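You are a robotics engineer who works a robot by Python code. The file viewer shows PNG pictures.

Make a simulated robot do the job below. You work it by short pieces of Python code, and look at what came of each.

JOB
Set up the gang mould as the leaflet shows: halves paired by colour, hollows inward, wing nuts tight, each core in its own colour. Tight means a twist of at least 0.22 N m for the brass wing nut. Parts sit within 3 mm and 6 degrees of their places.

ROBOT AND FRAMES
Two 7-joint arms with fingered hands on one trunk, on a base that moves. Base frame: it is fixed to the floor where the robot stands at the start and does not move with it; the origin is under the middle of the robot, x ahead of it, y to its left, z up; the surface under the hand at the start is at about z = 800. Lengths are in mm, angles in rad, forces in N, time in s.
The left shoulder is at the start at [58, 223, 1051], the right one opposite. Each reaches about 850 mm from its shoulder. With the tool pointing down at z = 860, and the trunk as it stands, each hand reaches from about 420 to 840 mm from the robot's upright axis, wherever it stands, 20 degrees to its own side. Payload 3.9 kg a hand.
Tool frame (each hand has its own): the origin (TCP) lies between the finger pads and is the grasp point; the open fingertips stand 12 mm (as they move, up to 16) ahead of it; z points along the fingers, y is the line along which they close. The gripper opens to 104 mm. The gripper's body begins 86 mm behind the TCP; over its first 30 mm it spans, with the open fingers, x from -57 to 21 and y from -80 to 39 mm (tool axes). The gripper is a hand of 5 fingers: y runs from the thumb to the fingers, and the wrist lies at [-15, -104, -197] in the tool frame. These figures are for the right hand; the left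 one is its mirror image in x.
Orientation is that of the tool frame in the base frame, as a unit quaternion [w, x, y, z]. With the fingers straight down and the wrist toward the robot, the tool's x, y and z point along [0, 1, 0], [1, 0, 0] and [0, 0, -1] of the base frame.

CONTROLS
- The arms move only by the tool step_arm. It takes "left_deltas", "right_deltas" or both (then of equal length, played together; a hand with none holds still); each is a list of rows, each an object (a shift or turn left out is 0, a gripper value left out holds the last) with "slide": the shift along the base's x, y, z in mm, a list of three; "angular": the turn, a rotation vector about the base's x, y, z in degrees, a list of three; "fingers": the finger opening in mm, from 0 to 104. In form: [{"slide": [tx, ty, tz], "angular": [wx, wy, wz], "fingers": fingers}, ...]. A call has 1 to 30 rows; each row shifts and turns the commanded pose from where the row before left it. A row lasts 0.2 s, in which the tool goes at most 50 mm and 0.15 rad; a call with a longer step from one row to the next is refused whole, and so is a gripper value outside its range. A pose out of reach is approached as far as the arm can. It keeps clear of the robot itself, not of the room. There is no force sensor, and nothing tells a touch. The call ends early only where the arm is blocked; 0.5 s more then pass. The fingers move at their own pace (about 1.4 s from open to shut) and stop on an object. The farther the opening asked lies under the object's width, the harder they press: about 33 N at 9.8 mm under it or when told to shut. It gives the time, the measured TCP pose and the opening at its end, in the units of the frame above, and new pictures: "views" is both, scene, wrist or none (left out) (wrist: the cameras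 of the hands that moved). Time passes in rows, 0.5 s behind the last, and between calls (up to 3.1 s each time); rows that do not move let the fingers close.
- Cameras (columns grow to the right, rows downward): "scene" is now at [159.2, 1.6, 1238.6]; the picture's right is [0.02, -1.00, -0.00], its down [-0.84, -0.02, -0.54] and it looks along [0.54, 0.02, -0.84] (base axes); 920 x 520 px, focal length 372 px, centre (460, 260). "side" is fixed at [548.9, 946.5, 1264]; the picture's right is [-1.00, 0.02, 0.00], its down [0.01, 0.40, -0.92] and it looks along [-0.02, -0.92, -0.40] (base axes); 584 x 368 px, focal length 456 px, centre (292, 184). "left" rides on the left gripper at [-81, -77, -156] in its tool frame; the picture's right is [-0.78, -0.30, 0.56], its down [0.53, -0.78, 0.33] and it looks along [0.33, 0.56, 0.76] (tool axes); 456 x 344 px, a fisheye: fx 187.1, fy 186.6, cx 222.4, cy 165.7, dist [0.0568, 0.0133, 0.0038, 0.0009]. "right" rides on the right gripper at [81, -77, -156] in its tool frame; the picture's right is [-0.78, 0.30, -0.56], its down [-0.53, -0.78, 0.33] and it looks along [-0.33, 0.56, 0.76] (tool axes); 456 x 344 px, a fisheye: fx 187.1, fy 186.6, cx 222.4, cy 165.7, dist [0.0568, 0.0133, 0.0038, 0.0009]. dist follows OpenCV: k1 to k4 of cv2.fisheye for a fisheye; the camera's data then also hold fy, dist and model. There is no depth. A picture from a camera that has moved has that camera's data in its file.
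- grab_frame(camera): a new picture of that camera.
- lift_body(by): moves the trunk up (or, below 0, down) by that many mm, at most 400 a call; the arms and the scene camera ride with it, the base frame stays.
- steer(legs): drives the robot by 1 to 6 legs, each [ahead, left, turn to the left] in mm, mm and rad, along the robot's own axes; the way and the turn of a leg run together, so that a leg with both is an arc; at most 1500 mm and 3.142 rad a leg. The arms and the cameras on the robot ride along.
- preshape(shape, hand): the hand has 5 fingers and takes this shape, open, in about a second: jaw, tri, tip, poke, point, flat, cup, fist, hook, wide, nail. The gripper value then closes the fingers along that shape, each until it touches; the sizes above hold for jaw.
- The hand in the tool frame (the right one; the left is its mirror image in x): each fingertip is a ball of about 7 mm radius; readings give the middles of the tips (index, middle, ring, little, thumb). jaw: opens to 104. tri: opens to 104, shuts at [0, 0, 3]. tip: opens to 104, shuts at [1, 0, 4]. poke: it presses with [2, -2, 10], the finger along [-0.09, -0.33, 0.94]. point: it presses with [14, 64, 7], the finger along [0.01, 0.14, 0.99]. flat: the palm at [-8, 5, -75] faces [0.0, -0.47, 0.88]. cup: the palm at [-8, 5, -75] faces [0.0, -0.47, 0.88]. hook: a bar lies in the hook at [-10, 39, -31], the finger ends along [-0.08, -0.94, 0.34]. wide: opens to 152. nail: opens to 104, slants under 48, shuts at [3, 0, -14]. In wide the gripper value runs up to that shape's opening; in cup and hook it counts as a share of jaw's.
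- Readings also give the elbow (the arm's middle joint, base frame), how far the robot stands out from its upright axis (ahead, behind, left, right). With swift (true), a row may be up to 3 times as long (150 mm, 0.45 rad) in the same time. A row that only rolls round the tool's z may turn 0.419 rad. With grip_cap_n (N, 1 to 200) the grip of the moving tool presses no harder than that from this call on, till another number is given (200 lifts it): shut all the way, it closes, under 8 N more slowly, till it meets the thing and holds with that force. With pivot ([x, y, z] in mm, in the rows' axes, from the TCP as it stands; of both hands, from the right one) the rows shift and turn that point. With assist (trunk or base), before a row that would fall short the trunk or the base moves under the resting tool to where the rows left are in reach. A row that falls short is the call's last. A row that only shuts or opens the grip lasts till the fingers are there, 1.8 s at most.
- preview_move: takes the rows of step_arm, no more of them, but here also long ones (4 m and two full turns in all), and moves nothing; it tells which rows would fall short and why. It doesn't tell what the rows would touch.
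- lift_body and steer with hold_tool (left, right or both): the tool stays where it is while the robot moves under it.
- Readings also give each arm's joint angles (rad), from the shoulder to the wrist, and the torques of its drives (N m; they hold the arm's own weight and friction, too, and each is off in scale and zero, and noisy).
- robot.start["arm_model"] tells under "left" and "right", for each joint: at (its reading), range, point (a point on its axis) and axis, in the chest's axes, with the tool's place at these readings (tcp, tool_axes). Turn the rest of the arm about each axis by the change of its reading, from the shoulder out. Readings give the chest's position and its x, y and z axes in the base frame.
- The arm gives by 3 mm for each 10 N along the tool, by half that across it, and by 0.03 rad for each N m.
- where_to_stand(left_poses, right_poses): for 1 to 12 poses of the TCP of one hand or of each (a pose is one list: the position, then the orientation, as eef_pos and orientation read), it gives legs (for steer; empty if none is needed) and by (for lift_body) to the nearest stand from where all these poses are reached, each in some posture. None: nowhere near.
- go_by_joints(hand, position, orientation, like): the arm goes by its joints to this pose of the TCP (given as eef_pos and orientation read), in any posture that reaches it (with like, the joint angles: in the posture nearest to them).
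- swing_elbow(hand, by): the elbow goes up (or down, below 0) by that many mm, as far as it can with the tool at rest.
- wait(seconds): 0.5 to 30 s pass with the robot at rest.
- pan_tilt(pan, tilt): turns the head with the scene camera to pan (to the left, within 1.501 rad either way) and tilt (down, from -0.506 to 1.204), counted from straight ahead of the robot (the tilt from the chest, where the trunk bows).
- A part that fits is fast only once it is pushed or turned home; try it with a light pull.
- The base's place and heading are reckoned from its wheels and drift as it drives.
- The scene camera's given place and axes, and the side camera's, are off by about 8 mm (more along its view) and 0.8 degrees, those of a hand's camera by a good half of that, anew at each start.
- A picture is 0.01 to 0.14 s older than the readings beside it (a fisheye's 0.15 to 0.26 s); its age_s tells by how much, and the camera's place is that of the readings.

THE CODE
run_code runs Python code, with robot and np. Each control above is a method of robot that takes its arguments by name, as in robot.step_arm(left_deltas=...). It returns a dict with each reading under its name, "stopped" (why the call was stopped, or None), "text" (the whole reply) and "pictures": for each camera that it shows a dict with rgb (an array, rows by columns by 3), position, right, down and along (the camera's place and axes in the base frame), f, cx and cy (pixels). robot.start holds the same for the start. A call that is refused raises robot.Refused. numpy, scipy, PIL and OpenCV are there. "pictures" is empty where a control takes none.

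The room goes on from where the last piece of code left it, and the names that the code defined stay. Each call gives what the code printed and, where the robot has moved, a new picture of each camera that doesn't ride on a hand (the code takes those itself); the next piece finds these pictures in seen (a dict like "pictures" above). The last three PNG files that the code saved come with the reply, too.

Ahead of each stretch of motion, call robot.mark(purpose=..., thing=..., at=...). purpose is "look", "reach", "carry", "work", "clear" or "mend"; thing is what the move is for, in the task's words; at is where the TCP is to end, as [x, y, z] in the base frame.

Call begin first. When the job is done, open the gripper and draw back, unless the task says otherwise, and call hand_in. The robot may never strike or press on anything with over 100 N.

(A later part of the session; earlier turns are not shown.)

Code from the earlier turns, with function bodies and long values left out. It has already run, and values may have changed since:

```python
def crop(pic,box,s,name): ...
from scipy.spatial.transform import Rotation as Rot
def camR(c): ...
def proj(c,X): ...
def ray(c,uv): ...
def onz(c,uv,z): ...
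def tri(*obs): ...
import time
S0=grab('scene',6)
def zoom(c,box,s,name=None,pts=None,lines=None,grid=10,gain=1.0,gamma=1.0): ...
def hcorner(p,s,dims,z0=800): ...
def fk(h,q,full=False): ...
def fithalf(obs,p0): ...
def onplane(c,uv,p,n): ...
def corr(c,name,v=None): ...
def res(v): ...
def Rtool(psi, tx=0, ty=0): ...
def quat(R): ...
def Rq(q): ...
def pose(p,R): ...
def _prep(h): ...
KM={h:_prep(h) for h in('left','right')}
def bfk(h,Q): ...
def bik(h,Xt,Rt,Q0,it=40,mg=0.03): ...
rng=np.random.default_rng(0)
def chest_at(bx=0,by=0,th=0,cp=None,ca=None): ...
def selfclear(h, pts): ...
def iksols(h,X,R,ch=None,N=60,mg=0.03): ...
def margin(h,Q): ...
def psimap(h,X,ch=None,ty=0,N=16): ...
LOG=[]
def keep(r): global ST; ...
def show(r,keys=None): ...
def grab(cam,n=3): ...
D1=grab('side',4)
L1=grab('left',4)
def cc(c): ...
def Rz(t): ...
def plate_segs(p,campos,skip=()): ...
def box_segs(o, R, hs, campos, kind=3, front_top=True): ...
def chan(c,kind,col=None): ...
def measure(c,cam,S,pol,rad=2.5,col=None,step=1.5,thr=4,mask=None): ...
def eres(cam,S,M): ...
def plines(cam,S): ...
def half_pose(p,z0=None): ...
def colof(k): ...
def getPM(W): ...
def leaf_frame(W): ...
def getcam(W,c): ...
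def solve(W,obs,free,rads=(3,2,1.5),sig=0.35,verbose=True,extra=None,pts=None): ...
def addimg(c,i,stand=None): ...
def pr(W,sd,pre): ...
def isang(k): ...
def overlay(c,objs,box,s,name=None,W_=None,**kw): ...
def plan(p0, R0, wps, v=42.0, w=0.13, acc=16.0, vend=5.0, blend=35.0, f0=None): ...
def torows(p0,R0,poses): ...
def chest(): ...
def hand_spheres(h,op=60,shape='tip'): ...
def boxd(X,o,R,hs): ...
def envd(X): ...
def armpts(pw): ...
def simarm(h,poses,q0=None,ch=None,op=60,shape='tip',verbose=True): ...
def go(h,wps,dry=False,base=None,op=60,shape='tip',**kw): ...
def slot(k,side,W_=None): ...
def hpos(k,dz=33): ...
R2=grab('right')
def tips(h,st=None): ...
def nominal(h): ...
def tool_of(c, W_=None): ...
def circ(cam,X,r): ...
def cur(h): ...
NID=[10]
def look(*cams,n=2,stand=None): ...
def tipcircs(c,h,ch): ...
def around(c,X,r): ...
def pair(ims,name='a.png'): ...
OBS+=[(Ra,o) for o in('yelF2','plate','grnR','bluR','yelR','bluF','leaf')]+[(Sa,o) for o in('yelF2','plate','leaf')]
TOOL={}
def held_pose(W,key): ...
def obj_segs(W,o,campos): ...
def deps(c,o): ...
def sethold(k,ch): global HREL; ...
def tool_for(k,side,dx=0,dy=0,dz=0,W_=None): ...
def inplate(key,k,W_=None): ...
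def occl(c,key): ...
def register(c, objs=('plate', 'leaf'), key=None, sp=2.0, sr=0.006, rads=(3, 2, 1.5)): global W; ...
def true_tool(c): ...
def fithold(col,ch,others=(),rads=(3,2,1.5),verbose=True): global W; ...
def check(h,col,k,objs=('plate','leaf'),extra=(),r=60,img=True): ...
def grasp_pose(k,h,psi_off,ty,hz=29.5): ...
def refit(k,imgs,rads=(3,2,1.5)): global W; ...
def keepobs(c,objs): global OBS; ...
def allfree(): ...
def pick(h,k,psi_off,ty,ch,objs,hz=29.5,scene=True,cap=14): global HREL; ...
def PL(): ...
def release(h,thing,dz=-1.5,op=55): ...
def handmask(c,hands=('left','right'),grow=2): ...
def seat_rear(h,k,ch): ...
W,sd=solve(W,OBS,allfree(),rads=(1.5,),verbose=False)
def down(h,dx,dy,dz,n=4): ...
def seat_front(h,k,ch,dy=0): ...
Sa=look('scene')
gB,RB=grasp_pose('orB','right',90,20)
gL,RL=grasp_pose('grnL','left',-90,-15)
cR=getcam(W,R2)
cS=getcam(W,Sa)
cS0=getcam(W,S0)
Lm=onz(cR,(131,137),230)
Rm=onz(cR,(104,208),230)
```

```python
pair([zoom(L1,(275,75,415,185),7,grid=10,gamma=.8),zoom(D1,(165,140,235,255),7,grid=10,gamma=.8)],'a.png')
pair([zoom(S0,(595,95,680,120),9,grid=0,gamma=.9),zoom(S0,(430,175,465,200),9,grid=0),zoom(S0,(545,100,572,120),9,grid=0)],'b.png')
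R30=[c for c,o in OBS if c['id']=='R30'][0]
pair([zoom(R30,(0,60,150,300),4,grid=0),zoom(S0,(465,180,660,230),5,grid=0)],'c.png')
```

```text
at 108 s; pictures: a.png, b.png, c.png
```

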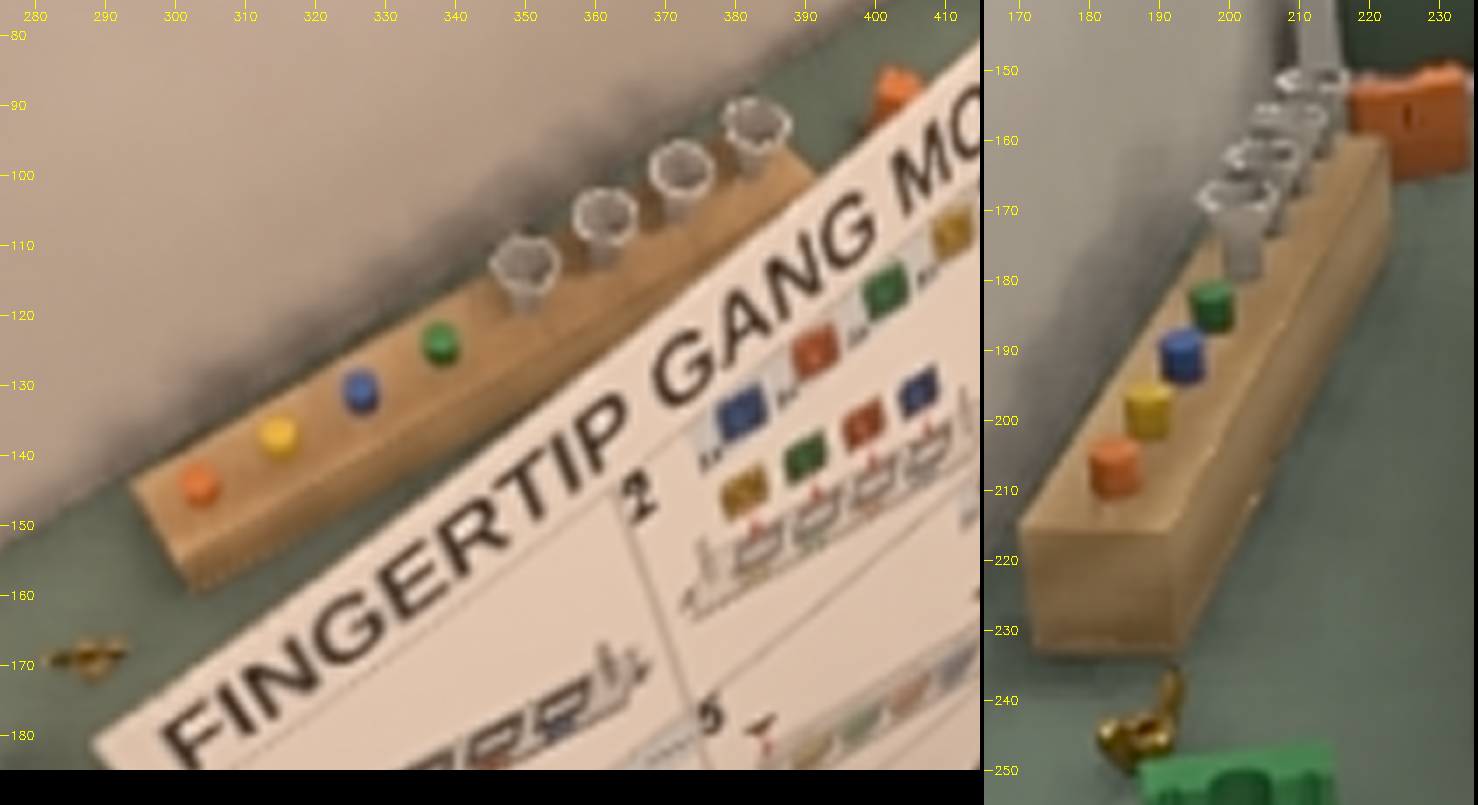

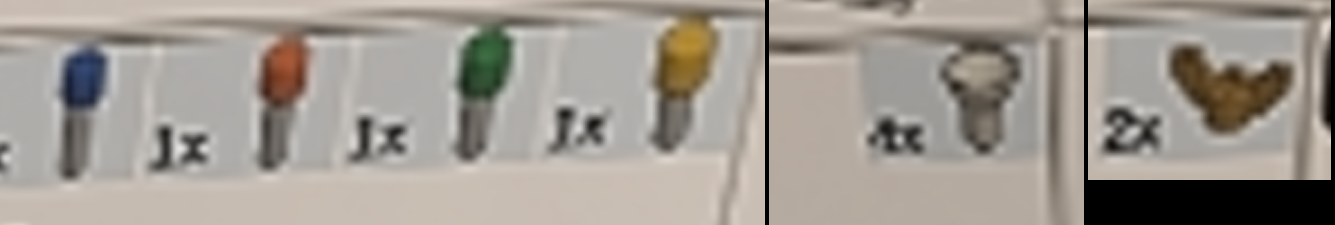

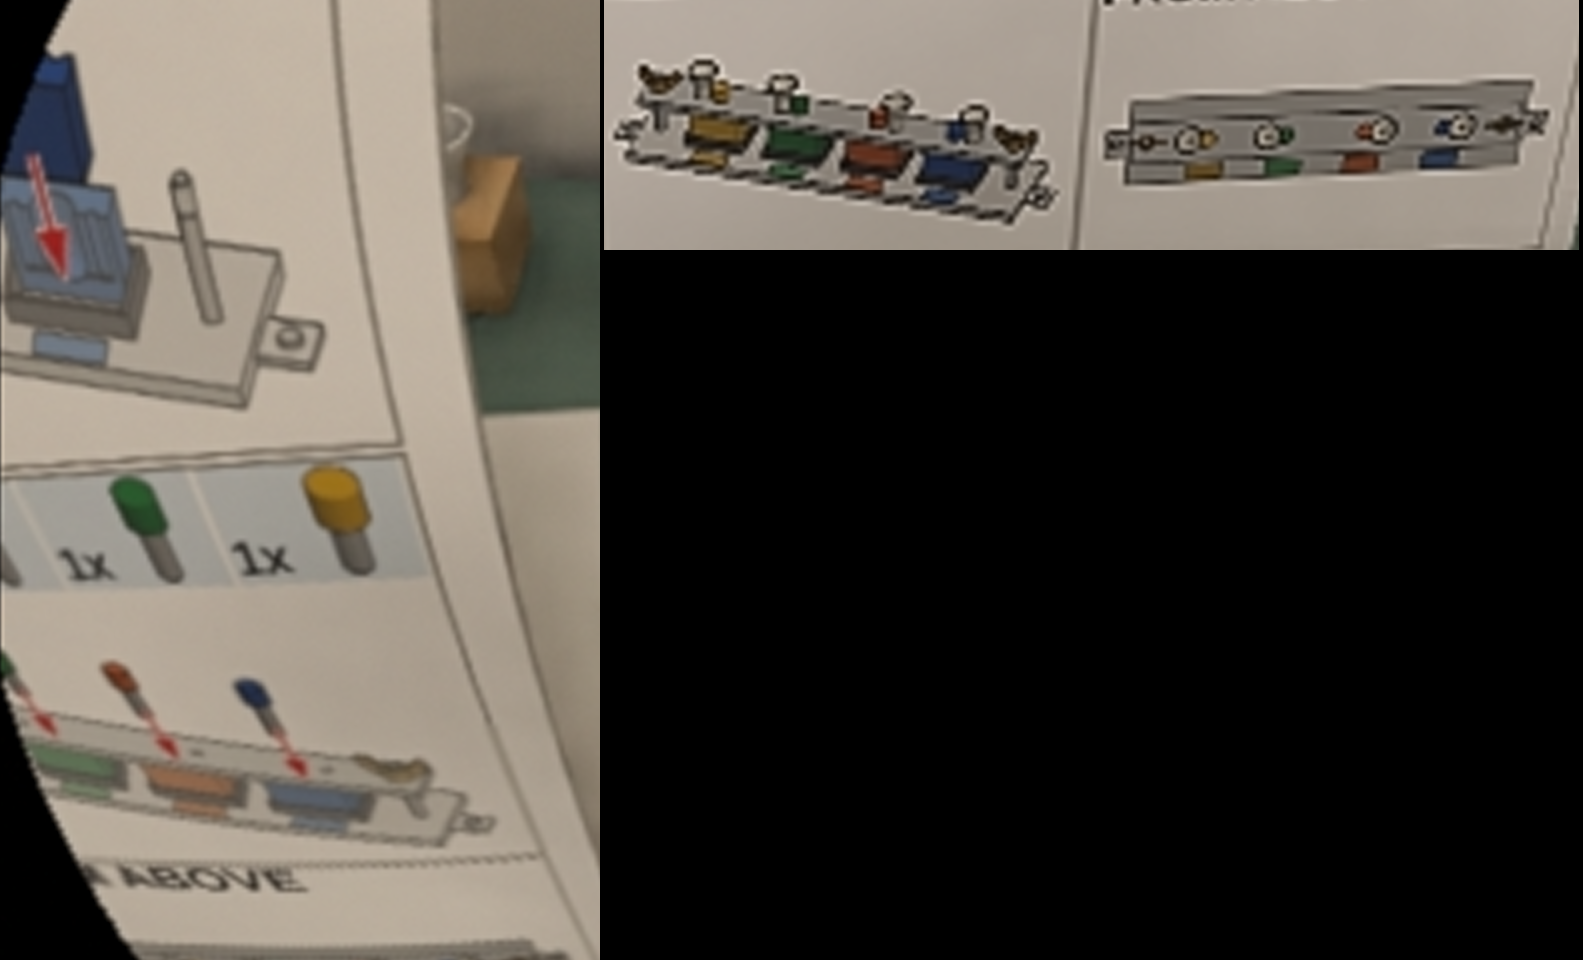

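```python
cL=getcam(W,L1);cD=getcam(W,D1)
RK={}
for n,a,b in[('or',(303.4,143.8),(183.5,204.4)),('yel',(314.8,137),(188.4,196)),('blu',(326.5,130),(193.2,188.3)),('grn',(338,123.2),(197.5,181.5)),('f0',(350,112.8),(201.3,168)),('f1',(361.3,106),(205,162)),('f2',(372.3,99.3),(208.7,156.5)),('f3',(383,93),(212,151.5)),('cFL',(300.7,155),(191.7,215.8)),('cBL',(293.8,144),(170,215.5)),('nut2',(288,169.5),(188,244.5))]:
    RK[n],e=tri((cL,a),(cD,b));print(n,RK[n],e)
print('wall',onz(cL,(275,153.5),W['zt']),onz(cL,(395,79),W['zt']),onz(getcam(W,Sa),(268,207),W['zt']))
print('gusset',onz(cD,(243,224.5),806),onz(cD,(244.5,179),806),onz(cD,(236.8,246),804),onz(cD,(240.7,168),806))
p,R=leaf_frame(W);Rt=Rz(W['lf_t'])
for uv in[(243,224.5),(244.5,179)]:print((onz(cD,uv,806)-p)@Rt)
print('apex',(onplane(cD,(266.5,139),p+Rt@[0,150,0],Rt[:,1])-p)@Rt)
```

```text
or [755.61  85.57 859.76] [array([0., 0.]), array([-0., -0.])]
yel [752.72  46.1  860.69] [array([-0., -0.]), array([0., 0.])]
blu [749.73   5.5  860.97] [array([0., 0.]), array([-0.1, -0. ])]
grn [746.98 -34.78 860.41] [array([0., 0.]), array([-0.1, -0. ])]
f0 [743.66 -77.67 877.17] [array([0., 0.]), array([-0., -0.])]
f1 [ 740.76 -117.78  877.33] [array([-0. , -0.1]), array([0.1, 0. ])]
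f2 [ 737.64 -157.97  877.32] [array([-0., -0.]), array([0., 0.])]
f3 [ 734.62 -198.15  876.66] [array([-0.1, -0.1]), array([0.1, 0.1])]
cFL [735.79 110.72 846.15] [array([0.1, 0.1]), array([-0.2, -0.1])]
cBL [780.18 109.14 846.69] [array([0.1, 0.2]), array([-0.3, -0.2])]
nut2 [734.53 168.7  812.88] [array([-0.1, -0.1]), array([0.2, 0.1])]
wall [815.8  179.35 803.72] [ 787.68 -322.6   803.72] [829.35 530.79 803.72]
gusset [635.58  76.03 806.  ] [ 651.17 -178.24  806.  ] [641.3  161.34 804.  ] [ 667.85 -259.32  806.  ]
[180.27 124.31  -5.82]
[ 180.19 -130.43   -5.82]
apex [126.24 150.   192.04]
at 108 s; pictures: none, as the robot has not moved
```

```python
def envd(X):
    p,R=leaf_frame(W);d={'leaf':boxd(X,p+R@[0,0,149],R,np.array([2,211,151]))}
    Rt=Rz(W['lf_t']);q=(X-p)@Rt;g=1e9
    for y in(127,-127):
        dx=np.maximum(np.maximum((q[...,0]-181)*.96+q[...,2]*.28,-(q[...,0]*.866-q[...,2]*.5)),0);g=np.minimum(g,np.hypot(dx,np.abs(q[...,1]-y))-2)
    d['gusset']=g
    d['wall']=-((X-[815,179,0])@np.array([.9985,-.055,0]))
    d['table']=np.where(X[...,0]>150+X[...,1]*.05,X[...,2]-W['zt'],1e3)
    return d
def trunk(l):
    # from the two heights seen so far
    u=l/170.;return np.array([21.1-45.6*min(u,1.15),0,1056.3+177.1*u]),Rot.from_euler('y',max(0.169-0.159*u,0)).as_matrix()
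def stand_ok(bx,by,th,l):
    R=Rz(np.radians(th));ok=True
    for p in([55,175,0],[55,-175,0]):
        w=R@p+[bx,by,0];ok&=w[0]<216+w[1]*.055-25
    if l<100:
        for p in([80,110,0],[80,-110,0]):
            w=R@p+[bx,by,0];ok&=w[0]<184+w[1]*.055-20
    return ok and -40<by<210
def search(h,X,N=12000,stands=None,psis=(-100,60),tys=(-45,30),op=22,top=8,lift=0):
    m=KM[h];sg=1 if h=='left' else -1;St=[]
    while len(St)<N:
        s=stands[rng.integers(len(stands))] if stands else (rng.uniform(40,140),rng.uniform(-40,210),sg*rng.uniform(-70,10),rng.uniform(0,216))
        if stands or stand_ok(*s):St.append(s)
    St=np.array(St,float);ps=rng.uniform(*psis,N)*sg;ty=rng.uniform(*tys,N)*sg
    Rw=(Rot.from_euler('z',ps[:,None],degrees=True)*Rot.from_matrix(Rtool(0))*Rot.from_euler('y',-ty[:,None],degrees=True)).as_matrix()
    ch=[chest_at(s[0],s[1],s[2],*trunk(s[3])) for s in St];cp=np.array([c[0] for c in ch]);ca=np.array([c[1] for c in ch])
    Xw=np.array(X,float)+[0,0,lift]-Rw@np.array([0,0,3.3])
    C,r=hand_spheres(h,op);HC=np.einsum('nij,kj->nki',Rw,C)+Xw[:,None];e=envd(HC)
    dh=np.minimum(np.minimum((e['leaf']-r).min(1),(e['gusset']-r).min(1)),(e['wall']-r).min(1)+8)
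    k=np.where(dh>8)[0]
    Q0=np.array([1.2,.6,-1.2,1.3,0,-.5,0])+rng.normal(size=(len(k),7))*[.5,.5,.7,.3,1.3,.6,1.2]
    Q,err,pts=bik(h,np.einsum('nji,nj->ni',ca[k],Xw[k]-cp[k]),ca[k].transpose(0,2,1)@Rw[k],np.clip(Q0,m['lo']+.1,m['hi']-.1),it=24,mg=.08)
    pw=np.einsum('nij,nkj->nki',ca[k],pts)+cp[k][:,None];A,ra=armpts(pw);e=envd(A);da=np.min([(v-ra).min(1) for v in e.values()],0)
    sc=np.where((err<1)&(selfclear(h,pts)>0)&(Q[:,3]>.35),np.minimum(da,dh[k]),-999);o=np.argsort(-sc)[:top]
    for i in o: print('stand',St[k[i]].round(),'psi %.0f ty %.0f'%(ps[k[i]],-ty[k[i]]),'hand %.0f arm %.0f'%(dh[k[i]],da[i]),'ok' if sc[i]>-999 else 'NO','q',Q[i],'elb',pw[i,3].round(),'wr',pw[i,5].round())
    return [(St[k[i]],ps[k[i]],-ty[k[i]],Q[i],sc[i]) for i in o]
print(Rtool(-90,0,20)@[0,0,-1],Rtool(90,0,-20)@[0,0,-1])
t=time.time()
print('green core, left');_=search('left',RK['grn']-[0,0,6])
print('funnel 0, right');_=search('right',RK['f0']-[0,0,12]);print(time.time()-t)
```

```text
[-0.34 -0.    0.94] [-0.34  0.    0.94]
green core, left
stand [ 40. -20. -40. 182.] psi -100 ty 6 hand 12 arm 29 ok q [ 1.51  0.79 -2.44  0.74 -0.01  0.86  1.27] elb [ 518.  164. 1216.] wr [ 757.   69. 1055.]
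stand [ 49.  76. -36. 161.] psi -86 ty 7 hand 9 arm 19 ok q [ 1.61  0.56 -2.47  0.84 -0.1   0.57  1.68] elb [ 519.  216. 1215.] wr [ 730.   69. 1055.]
stand [ 54. 155. -33. 117.] psi -94 ty 18 hand 16 arm 3 ok q [ 1.76  0.4  -2.48  0.93 -0.19  0.43  1.69] elb [ 519.  258. 1200.] wr [ 706.   73. 1050.]
stand [ 59. 121. -33. 197.] psi -98 ty 15 hand 20 arm 2 ok q [ 1.41  0.31 -2.49  0.49  0.1   0.67  1.36] elb [ 493.  210. 1195.] wr [ 723.   74. 1052.]
stand [ 47. 196. -34. 102.] psi -15 ty -29 hand 9 arm 2 ok q [ 1.25  0.59 -1.28  1.08  1.02 -0.7   1.08] elb [ 511.  352. 1057.] wr [ 675.  100. 1022.]
stand [ 42.  63. -26. 125.] psi -84 ty 12 hand 12 arm -2 ok q [ 1.71  0.38 -2.48  0.84 -0.16  0.53  1.76] elb [ 488.  217. 1197.] wr [ 708.   66. 1054.]
stand [ 88.  99. -17. 136.] psi -85 ty 14 hand 14 arm -3 ok q [ 1.66  0.1  -2.48  0.76 -0.16  0.49  1.81] elb [ 494.  231. 1195.] wr [ 705.   66. 1053.]
stand [ 58.  -7. -17.  99.] psi -99 ty 13 hand 18 arm -3 ok q [ 1.75  0.31 -2.47  0.74 -0.04  0.84  1.39] elb [ 482.  190. 1174.] wr [ 734.   73. 1053.]
funnel 0, right
stand [ 41. 186.  33.  49.] psi 94 ty -11 hand 17 arm 12 ok q [-0.81  2.33 -0.56  1.03 -2.38 -1.24 -2.44] elb [ 489.  -81. 1220.] wr [ 729. -184. 1065.]
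stand [ 61.  91.  23. 153.] psi 93 ty -7 hand 14 arm 7 ok q [ 1.63  0.79 -2.44  0.77 -0.1   0.99  1.25] elb [ 474. -216. 1207.] wr [ 741. -182. 1066.]
stand [ 41. 167.  37. 178.] psi -44 ty -16 hand 10 arm 7 ok q [ 1.7   1.01 -2.47  1.2  -1.9   1.17 -1.41] elb [ 498. -106. 1249.] wr [ 697.   25. 1062.]
stand [ 61.  30.  24. 173.] psi 100 ty -13 hand 16 arm 6 ok q [ 1.53  0.75 -2.29  0.82 -0.21  0.86  1.17] elb [ 477. -260. 1212.] wr [ 731. -186. 1064.]
stand [ 84. 151.  14. 167.] psi -51 ty -11 hand 10 arm 2 ok q [ 1.66  0.42 -2.48  1.   -1.68  1.15 -1.35] elb [ 478. -105. 1239.] wr [ 695.   17. 1065.]
stand [ 51. 194.  32. 163.] psi -40 ty -11 hand 14 arm -3 ok q [ 1.79  1.04 -2.49  1.32 -2.    1.09 -1.4 ] elb [ 478. -128. 1247.] wr [ 679.    7. 1065.]
stand [ 59.  63.  25. 126.] psi -56 ty -2 hand 16 arm -3 ok q [ 1.85  0.61 -2.45  1.27 -1.74  1.24 -1.02] elb [ 498. -173. 1234.] wr [ 678.    4. 1066.]
stand [117. 173.   3. 174.] psi -51 ty -5 hand 19 arm -4 ok q [ 1.64  0.27 -2.45  1.02  1.4  -1.06  1.86] elb [ 462. -110. 1242.] wr [ 680.    5. 1066.]
8.682960987091064
at 108 s; pictures: none, as the robot has not moved
```

```python
def dry_at(h,p0,R0,wps,q0,ch,op=60,shape='tip',every=0,**kw):
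    ps=plan(np.array(p0,float),R0,wps,**kw);out=simarm(h,ps,q0=q0,ch=ch,op=op,shape=shape)
    Q=np.array([o[0] for o in out]);pc=np.array([(o[2]-ch[0])@ch[1] for o in out])
    print('   margins',np.minimum(Q-KM[h]['lo'],KM[h]['hi']-Q).min(0),'self %.0f'%selfclear(h,pc).min(),'min elbow bend %.2f'%Q[:,3].min())
    if every:
        for o in out[::every]:print('   ',o[0],o[2][3].round(),o[2][5].round())
    return out
cpn,can_=chest();chF=(cpn+[100,0,0],can_)
p0,R0_=cur('right')
w1=[(p0+[0,0,65],R0_,54),((370,-300,925),Rtool(40,0,22),63)]
o1=dry_at('right',p0,R0_,w1,None,chest())
for ty in(20,28):
    gB,RB=grasp_pose('orB','right',90,ty);s=slot(2,-1)
    dry_at('right',(470,-300,925),Rtool(40,0,22),[((560,-345,915),Rtool(25,0,ty)),(gB+[-15,-20,45],RB),(gB+[0,0,25],RB),(gB,RB),(gB+[0,0,40],RB),((600,-345,900),Rtool(25,0,ty)),((450,-330,915),Rtool(45,0,ty)),((300,-130,930),Rtool(80,0,ty)),(s+[-15,-5,90],Rtool(87,0,ty)),(s+[0,0,33],Rtool(87,0,ty))],o1[-1][0],chF)
pl,Rl=cur('left');s=slot(1,-1)
dry_at('left',pl+[100,0,0],Rl,[(gL+[-20,30,130],RL),(gL+[0,0,32],RL),(gL,RL),(gL+[0,0,50],RL),((520,300,915),Rtool(-20,0,-15)),((320,250,935),Rtool(-80,0,-15)),(s+[-15,5,90],Rtool(-93,0,-15)),(s+[0,0,33],Rtool(-93,0,-15))],None,chF,every=5);
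```

```text
sim: rows 14 max err 0.0 end q [ 1.3   1.4  -1.68  1.83  2.12 -0.74 -0.52] elbow [  84. -542. 1209.] {('hand', 'table'): (44, 0, 9)}
   margins [1.63 1.03 0.79 0.54 0.74 1.22 2.48] self 137 min elbow bend 1.82
sim: rows 33 max err 0.0 end q [ 1.14  0.45 -1.8   1.98  1.35 -0.7   0.06] elbow [ 386. -347. 1097.] {('hand', 'leaf'): (18, 1, 13), ('hand', 'wall'): (11, 8, 7), ('hand', 'table'): (28, 8, 9)}
   margins [1.65 0.85 0.77 0.16 0.57 1.12 2.22] self 116 min elbow bend 0.59
sim: rows 33 max err 372.4 end q [ 0.94 -0.4  -1.58  0.03  2.17 -1.72 -1.19] elbow [ 349.  -76. 1056.] {('arm', 'leaf'): (-46, 28, 8), ('arm', 'gusset'): (-33, 25, 8), ('hand', 'leaf'): (18, 0, 13), ('hand', 'wall'): (7, 8, 6), ('hand', 'table'): (28, 8, 9)}
   margins [1.67 0.   0.   0.   0.   0.   1.63] self 8 min elbow bend 0.03
sim: rows 35 max err 0.0 end q [ 0.19  0.79 -0.62  2.15  1.36 -1.42 -0.7 ] elbow [172. 447. 998.] {('hand', 'leaf'): (10, 12, 3), ('hand', 'table'): (29, 10, 9)}
   margins [1.   0.87 1.95 0.2  1.09 0.07 2.3 ] self 110 min elbow bend 1.39
    [ 1.3   0.47 -0.53  1.6   0.72 -1.94  0.54] [ 404.  362. 1167.] [ 551.  231. 1397.]
    [ 0.82  0.59 -0.41  1.68  0.64 -1.55  0.66] [ 327.  399. 1054.] [ 558.  290. 1216.]
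    [ 0.59  0.47 -0.47  1.39  0.48 -1.08  0.66] [291. 363. 993.] [ 580.  279. 1030.]
    [ 0.39  0.79 -0.33  1.78  0.91 -1.16  0.37] [ 219.  451. 1020.] [ 497.  351. 1090.]
    [ 0.07  1.08 -0.14  1.99  1.44 -1.1  -0.14] [ 142.  511. 1075.] [ 423.  401. 1106.]
    [-0.12  1.19 -0.04  2.15  1.72 -1.23 -0.58] [ 118.  527. 1105.] [ 385.  385. 1117.]
    [ 0.17  0.94 -0.46  2.31  1.53 -1.44 -0.58] [ 164.  483. 1036.] [ 369.  269. 1097.]
at 108 s; pictures: none, as the robot has not moved
```

```python
ODO=[np.eye(3),np.zeros(3)]   # readings -> my world frame
def fixcam(c):
    c=dict(c);R,t=ODO;c['position']=R@c['position']+t
    for k in('right','down','along'):c[k]=R@c[k]
    return c
def keep(r):
    global ST,RAW
    RAW={k:v for k,v in r.items() if k not in('pictures','text')};refresh();LOG.append(ST);return r
def refresh():
    global ST
    ST=dict(RAW);R,t=ODO
    for k in('left_eef_pos','right_eef_pos','left_elbow','right_elbow','chest position'):ST[k]=(R@np.array(ST[k])+t).round(1).tolist()
    for h in('left','right'):ST[h+'_orientation']=quat(R@Rq(ST[h+'_orientation']))
    ST['chest axes']=(np.array(ST['chest axes'])@R.T).tolist()
    b=ST['robot x, y, heading'];p=R@[b[0],b[1],0]+t;ST['robot x, y, heading']=[p[0],p[1],b[2]+np.arctan2(R[1,0],R[0,0])]
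def grab(cam,n=3):
    ims=[]
    for i in range(n):
        c=robot.grab_frame(camera=cam)['pictures'][cam]; ims.append(c['rgb'].astype(np.float32))
    c=dict(c) if cam=='side' else fixcam(c); c['flt']=np.mean(ims,0); c['rgb']=np.clip(c['flt']+.5,0,255).astype(np.uint8); c['name']=cam; c['st']=dict(ST); return c
def cur(h): return tool_of(grab(h,1))
def torows(p0,R0,poses):
    rows=[];Q=ODO[0].T
    for p,R,f in poses:
        d={'slide':[float(a) for a in Q@(p-p0)],'angular':[float(a) for a in Q@np.degrees(Rot.from_matrix(R@R0.T).as_rotvec())]}
        if f is not None:d['fingers']=float(f)
        rows.append(d);p0,R0=p,R
    return rows
def raw(p): return [float(a) for a in ODO[0].T@(np.array(p,float)-ODO[1])]
def mark(purpose,thing,at): robot.mark(purpose=purpose,thing=thing,at=raw(at))
def restand(cams=('scene',),objs=None,rads=(8,5,3,2,1.5)):
    # odometry error of a new stand from the fixed things
    global W
    cs=[look(c) for c in cams];b='Z%d'%NID[0];W.update({f'b{b}_x':0.,f'b{b}_y':0.,f'b{b}_t':0.})
    for c in cs:c['stand']=b
    W,sd=solve(W,[(c,o) for c in cs for o in(objs or(PL(),'leaf'))],[f'b{b}_x',f'b{b}_y',f'b{b}_t'],rads=rads)
    o=np.r_[ST['robot x, y, heading'][:2],0];R=Rz(W[f'b{b}_t']);t=o-R@o+[W[f'b{b}_x'],W[f'b{b}_y'],0]
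    print('odometry error',W[f'b{b}_x'],W[f'b{b}_y'],np.degrees(W[f'b{b}_t']),'sd',sd[f'b{b}_x'],sd[f'b{b}_y'],np.degrees(sd[f'b{b}_t']))
    ODO[1]=R@ODO[1]+t;ODO[0]=R@ODO[0];refresh();print('base',ST['robot x, y, heading']);return cs
RAW=dict(ST)
gB,RB=grasp_pose('orB','right',90,20)
mark('reach','second orange half',gB)
go('right',[(p0+[0,0,65],R0_,54),((365,-315,925),Rtool(35,0,20),59)],f0=54)
r=keep(robot.steer(legs=[[105,0,0]]));show(r)
cs=restand(('scene','left'))
pair([overlay(cs[0],['plate','leaf','grnL'],(250,170,700,520),2.2,grid=0),overlay(cs[1],['plate','leaf','grnL','orB'],(150,20,456,344),2.2,grid=0)])
```

```text
right at [ 365.09 -313.79  923.68] err [ 0.09  1.21 -1.32] [-0.03  0.16  0.13] w 58.8 q [1.251, 1.466, -1.628, 1.888, 2.025, -0.686, -0.419] elb [64.8, -545.8, 1216.2] t 112.1
stopped: None t 113.8
left [664.7, 210.8, 1215.2] [0.0, 0.706, 0.709, 0.001] w 103.8 q [1.349, 0.45, -0.534, 1.578, 0.724, -1.965, 0.524] elb [415.6, 355.7, 1181.7] tq [17.62, 0.65, 3.57, 3.61, -0.17, 0.41, 0.12]
right [477.7, -316.1, 923.2] [-0.156, 0.453, 0.874, 0.079] w 58.9 q [1.251, 1.464, -1.627, 1.887, 2.025, -0.686, -0.419] elb [174.4, -545.3, 1215.1] tq [7.28, 4.43, 7.06, 1.22, 0.45, 0.5, -0.07]
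base [110.4, -0.4, 0.003] chest [85.2, -2.6, 1230.2] [0.9999, 0.0014, -0.0114]
S67/('plate', (0, 1, 2, 3)):235:0.17 S67/leaf:120:0.16 L68/('plate', (0, 1, 2, 3)):3:0.69 L68/leaf:37:1.31
odometry error -0.3437704389383173 0.43919392686328707 -0.007893121525861422 sd 0.12335968908970775 0.25168097797896677 0.036362003695218824
base [np.float64(110.05622956106168), np.float64(0.03919392686328704), np.float64(0.0028622390411136797)]
at 114 s; pictures: scene, side, a.png
```

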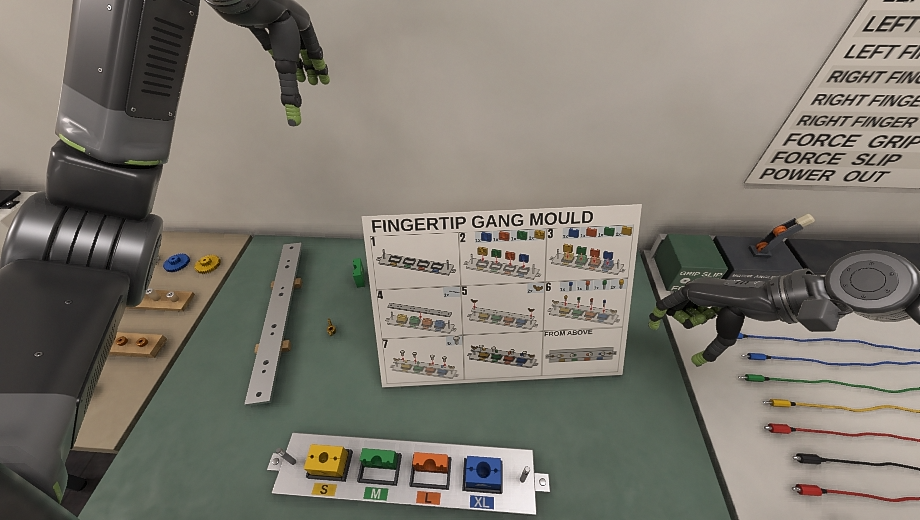

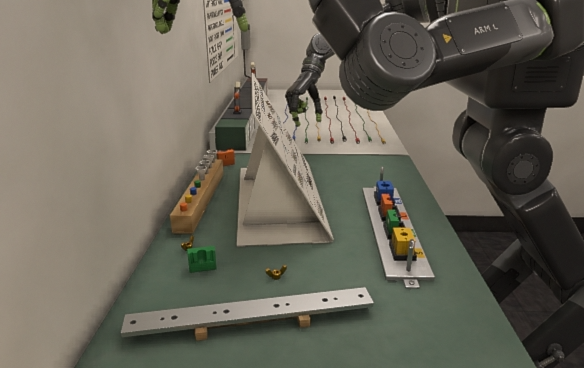

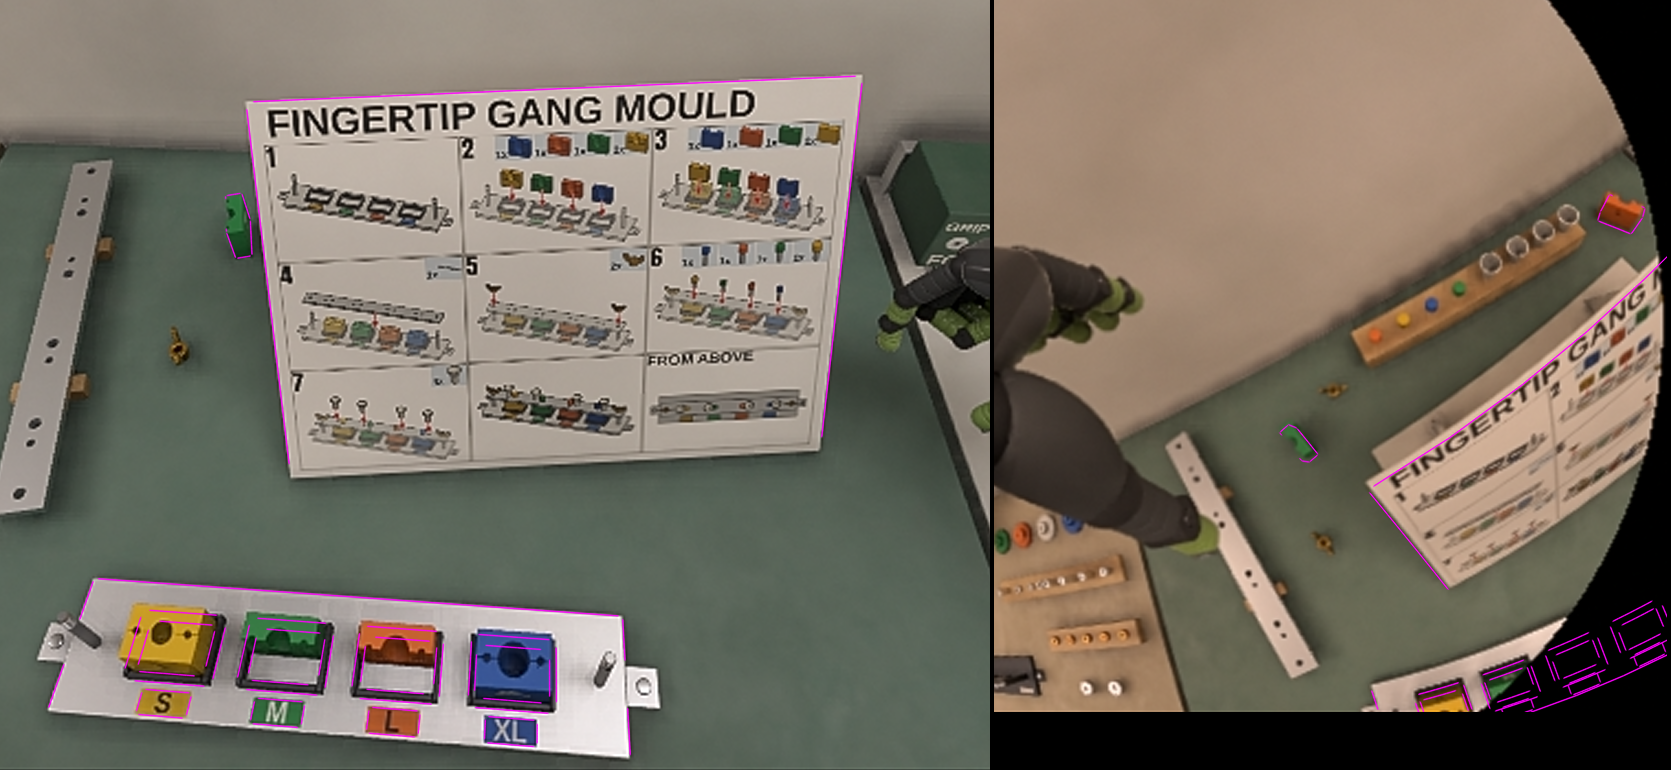

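```python
L68=cs[1];keepobs(cs[0],(PL(),'leaf','grnL'));keepobs(L68,('leaf','grnL','orB'))
wp=[((575,-352,915),Rtool(25,0,20)),(gB+[-18,-20,45],RB),(gB+[0,0,28],RB)]
go('right',wp+[(gB,RB)],dry=True)
go('right',wp,f0=59,v=35)
Ra=look('right');register(Ra,('leaf','orB'));refit('orB',(Ra,))
overlay(Ra,['orB','leaf'],(0,0,456,344),2.6,'a.png',grid=0,gamma=.7)
```

```text
sim: rows 10 max err 0.0 end q [ 1.18  0.64 -1.49  0.68  2.23 -0.86 -0.73] elbow [ 376. -405. 1123.] {('hand', 'leaf'): (25, 0, 13), ('hand', 'wall'): (11, 8, 7), ('hand', 'table'): (22, 9, 9)}
every row is in reach
right at [ 712.23 -292.36  866.16] err [-0.17  0.2   1.64] [ 0.01 -0.11  0.04] w 58.9 q [1.223, 0.7, -1.496, 0.78, 2.187, -0.866, -0.649] elb [369.0, -418.0, 1140.8] t 116.8
R69/leaf:0:0.00 R69/orB:39:0.11
R69 shift [-1.12  0.76 -0.71] rot [0.12 0.16 0.06]
R69/orB:39:0.10
orB_x=711.74(0.42), orB_y=-292.28(0.30), orB_t=-61.91(0.92)
moved [ 0.05  0.01 -0.22]
at 117 s; pictures: scene, side, a.png
```

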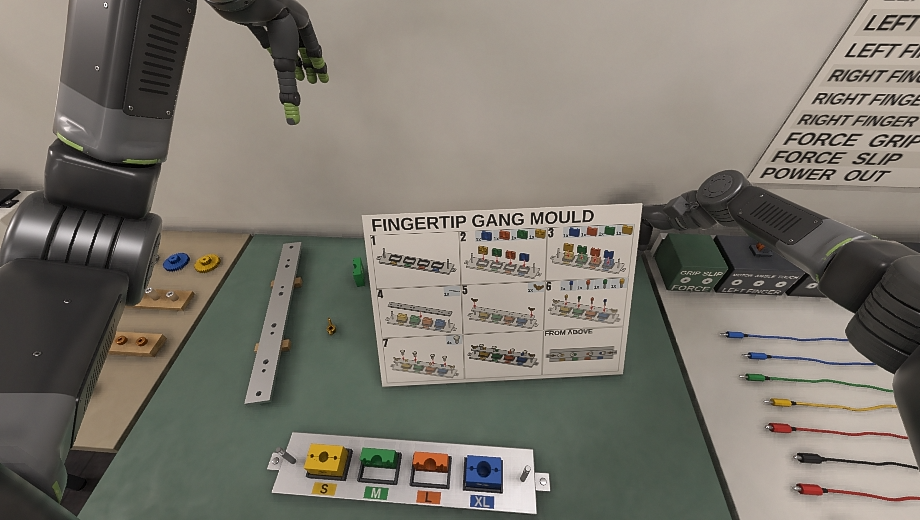

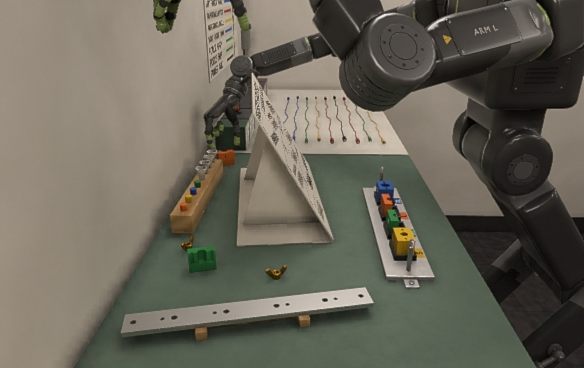

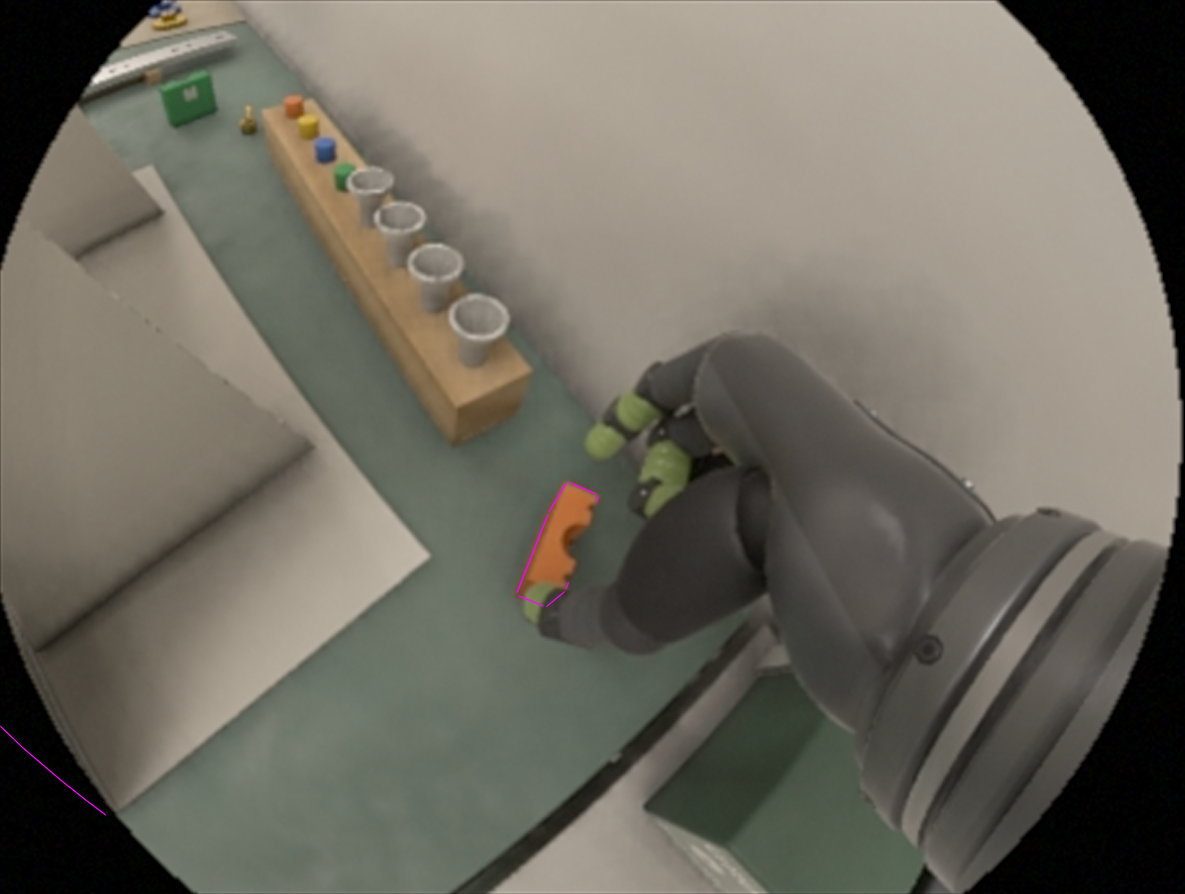

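```python
R69=Ra
Ra,Rb=pick('right','orB',90,20,Ra,(),hz=30.5)
R70=Ra
assert 39<ST['right_width']<45
p,R=tool_for(2,-1,-3,0,16);p0,R0_=true_tool(Rb)
mark('carry','second orange half',tool_for(2,-1)[0])
wp=[(p0+[-3,-3,42],R0_),((600,-352,900),Rtool(25,0,20)),((440,-335,915),Rtool(45,0,20)),((295,-130,930),Rtool(80,0,20)),(p+[-25,-20,50],R),(p+[-4,0,8],R),(p,R)]
go('right',wp,base=(p0,R0_),dry=True)
```

```text
right at [ 714.04 -293.77  836.98] err [ 1.59 -1.22 -0.55] [ 0.04  0.03 -0.25] w 58.9 q [1.168, 0.641, -1.456, 0.67, 2.203, -0.866, -0.724] elb [374.4, -403.8, 1122.8] t 118.1
R70/orB:47:0.20
R70 shift [-0.59  1.24 -0.24] rot [0.1  0.07 0.09]
grasp error [ 0.75  0.46 -0.86]
before closing [-3.95 -1.38 12.23]
width 40.7 [[0.5, 28.4, 3.9], [-8.2, -4.1, -53.3], [-25.5, -6.8, -60.5], [-35.2, -6.2, -67.1], [-0.6, -29.2, 3.2]]

R71 shift [0. 0. 0.] rot [0. 0. 0.]
R71/or@R71:43:0.08
held [-3.23 -0.37 12.12] [ 0.04 -1.36 -0.3 ] sd [0.54 0.62 0.87] [1.54 1.1  0.84] tool off [ 0. -0.  0.]
sim: rows 25 max err 0.0 end q [ 1.07  0.46 -1.69  2.02  1.34 -0.8   0.07] elbow [ 384. -352. 1080.] {('hand', 'leaf'): (29, 1, 3), ('hand', 'wall'): (11, 0, 7), ('hand', 'table'): (39, 0, 12)}
every row is in reach
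at 119 s; pictures: scene, side, a.png
```

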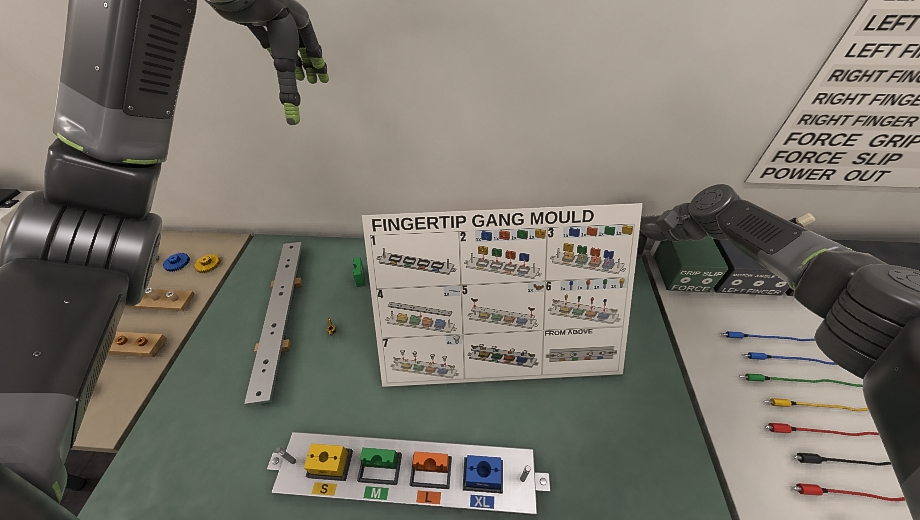

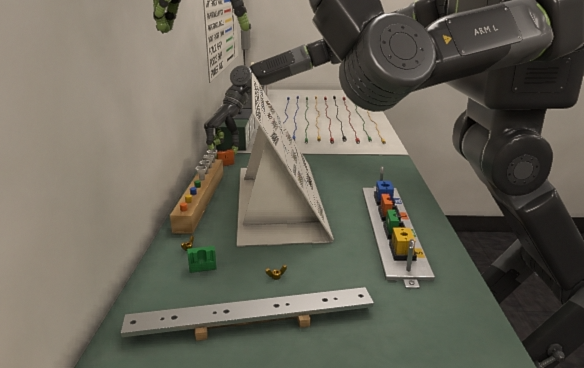

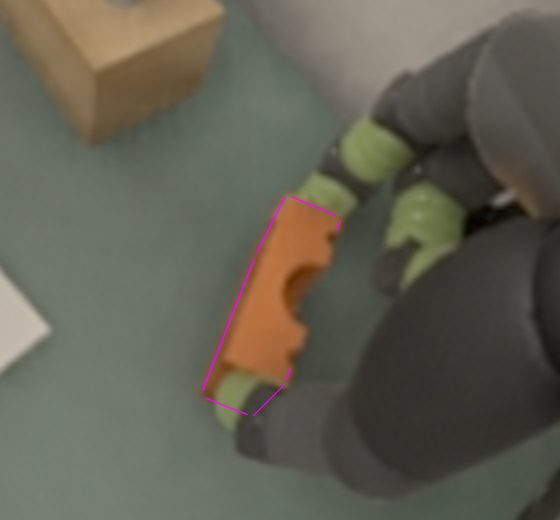

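```python
go('right',wp,base=(p0,R0_),blend=35)
Ra,bt=check('right','or',2,(PL(),'leaf'),('scene',))
```

```text
right at [306.1   57.64 863.31] err [-1.4   0.77  1.57] [ 0.08 -0.08  0.28] w 41.1 q [1.087, 0.464, -1.71, 2.021, 1.344, -0.78, 0.073] elb [386.6, -351.4, 1084.5] t 125.2
R72/('plate', (0, 1, 2, 3)):224:0.14 R72/leaf:18:0.07
R72 shift [-0.72 -0.02 -0.9 ] rot [-0.07 -0.09  0.05]
S73/('plate', (0, 1, 2, 3)):214:0.17 S73/leaf:105:0.14
S73 shift [-0.07 -0.37 -0.04] rot [ 0.03 -0.    0.01]
R72/or@R72:43:0.11 S73/or@R72:31:1.15
held [-3.5   0.25 12.25] [-0.96 -1.1   0.07] sd [0.5  0.43 0.71] [1.22 1.07 0.77] tool off [-0.52 -0.24 -0.97]
bottom in pocket frame [-12.93   0.7   16.38] tilt x,y [0.08 0.98] yaw 0.7
at 125 s; pictures: scene, side, a.png
```

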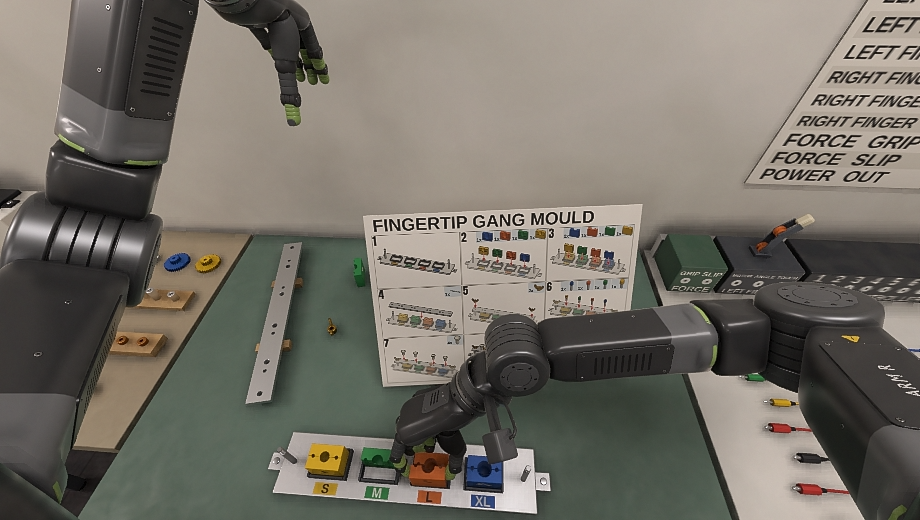

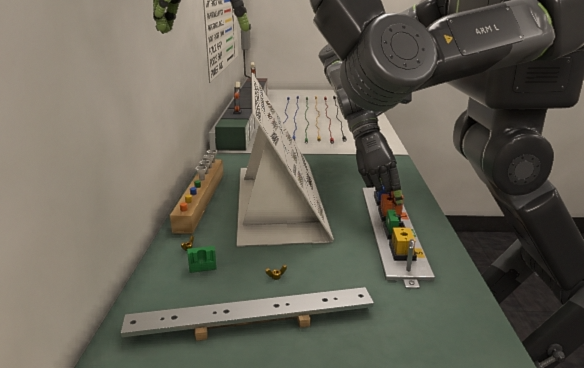

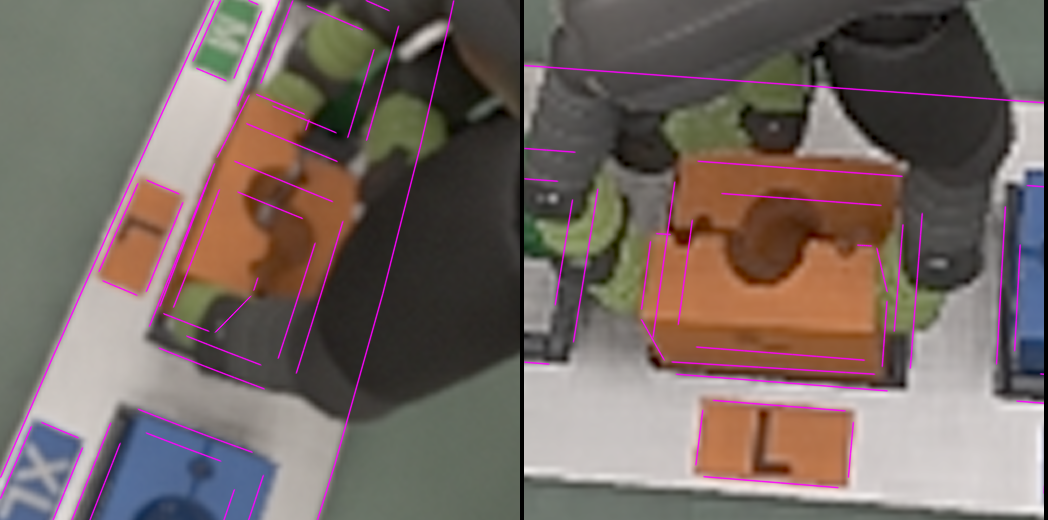

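```python
def check(h,col,k,objs=('plate','leaf'),extra=(),r=60,img=True):
    global LASTO
    ca=look(h);TOOL[ca['id']]=tool_of(ca);register(ca,objs,ca['id']);oth=[]
    for e in extra:
        c=look(e);oth.append(c)
        if e=='scene':register(c,objs,ca['id'])
    o=fithold(col,ca,oth);bt=inplate(ca['id'],k);X=slot(k,0)+[0,0,20];LASTO=oth
    if img: pair([overlay(c,[o,'plate'],around(c,X,rr),520/2/rr,grid=0,gamma=.65) for c,rr in[(ca,r)]+[(c,40) for c in oth]])
    return ca,bt
def segres(c,o,rad=2.5):
    cam=getcam(W,c);S,pol=obj_segs(W,o,cam['position']);M=measure(c,cam,S,pol,rad,col=colof(o),mask=c['mask']);r=eres(cam,S,M)
    for i in np.unique(M[:,0]).astype(int):
        k=M[:,0]==i;print(c['id'],proj(cam,S[i]).round().ravel(),k.sum(),'inward res %.2f sd %.2f'%(np.median(r[k]),r[k].std()))
Sa=look('scene');register(Sa,(PL(),'leaf'),Ra['id'])
segres(Sa,'or@'+Ra['id']);segres(Ra,'or@'+Ra['id'])
```

```text
S74/('plate', (0, 1, 2, 3)):214:0.17 S74/leaf:105:0.14
S74 shift [-0.07 -0.38 -0.04] rot [ 0.03 -0.    0.01]
S74 [446. 485. 447. 475.] 3 inward res 0.54 sd 0.53
S74 [409. 477. 410. 466.] 7 inward res 0.28 sd 0.16
S74 [445. 486. 414. 485.] 20 inward res 1.50 sd 0.20
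S74 [444. 467. 442. 467.] 1 inward res 0.63 sd 0.00
S74 [413. 465. 411. 465.] 1 inward res -0.04 sd 0.00
S74 [412. 484. 409. 478.] 4 inward res 0.66 sd 0.65
S74 [447. 474. 445. 467.] 1 inward res 0.68 sd 0.00
R72 [202. 224. 212. 228.] 1 inward res 0.35 sd 0.00
R72 [223. 174. 234. 178.] 7 inward res 0.07 sd 0.08
R72 [201. 223. 213. 190.] 23 inward res -0.08 sd 0.11
R72 [234. 182. 235. 180.] 1 inward res 1.23 sd 0.00
R72 [214. 188. 221. 174.] 10 inward res 0.04 sd 0.29
at 125 s; pictures: none, as the robot has not moved
```

```python
def seat_front(h,k,ch,dy=0,dx=0.4):
    go(h,[tool_for(k,-1,dx+.3,dy,14.5),tool_for(k,-1,dx,dy,7),tool_for(k,-1,0.2,dy,-1.5)],base=TOOL[ch['id']],v=4.5,acc=4,vend=2,blend=1.5)
mark('carry','second orange half',tool_for(2,-1)[0])
seat_front('right',2,Ra,dx=.8)
Ra,bt=check('right','or',2,(PL(),'leaf'),('scene',))
```

```text
right at [311.41  56.07 844.66] err [1.02 0.21 0.2 ] [ 0.04  0.02 -0.13] w 41.1 q [1.054, 0.476, -1.719, 1.984, 1.337, -0.744, 0.026] elb [377.8, -357.6, 1079.3] t 126.7
R75/('plate', (0, 1, 2, 3)):229:0.12 R75/leaf:20:0.06
R75 shift [-0.9  -0.54  2.32] rot [-0.15 -0.1   0.05]
S76/('plate', (0, 1, 2, 3)):214:0.17 S76/leaf:107:0.16
S76 shift [ 0.01 -0.34 -0.03] rot [0.03 0.   0.01]
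R75/or@R75:42:0.15 S76/or@R75:35:0.27
held [-3.09  0.45 12.05] [-0.23  0.05  0.25] sd [0.49 0.48 0.73] [1.31 1.   0.8 ] tool off [-0.67 -0.97  2.15]
bottom in pocket frame [-8.27 -0.35  1.19] tilt x,y [ 1.06 -0.62] yaw 0.1
at 127 s; pictures: scene, side, a.png
```

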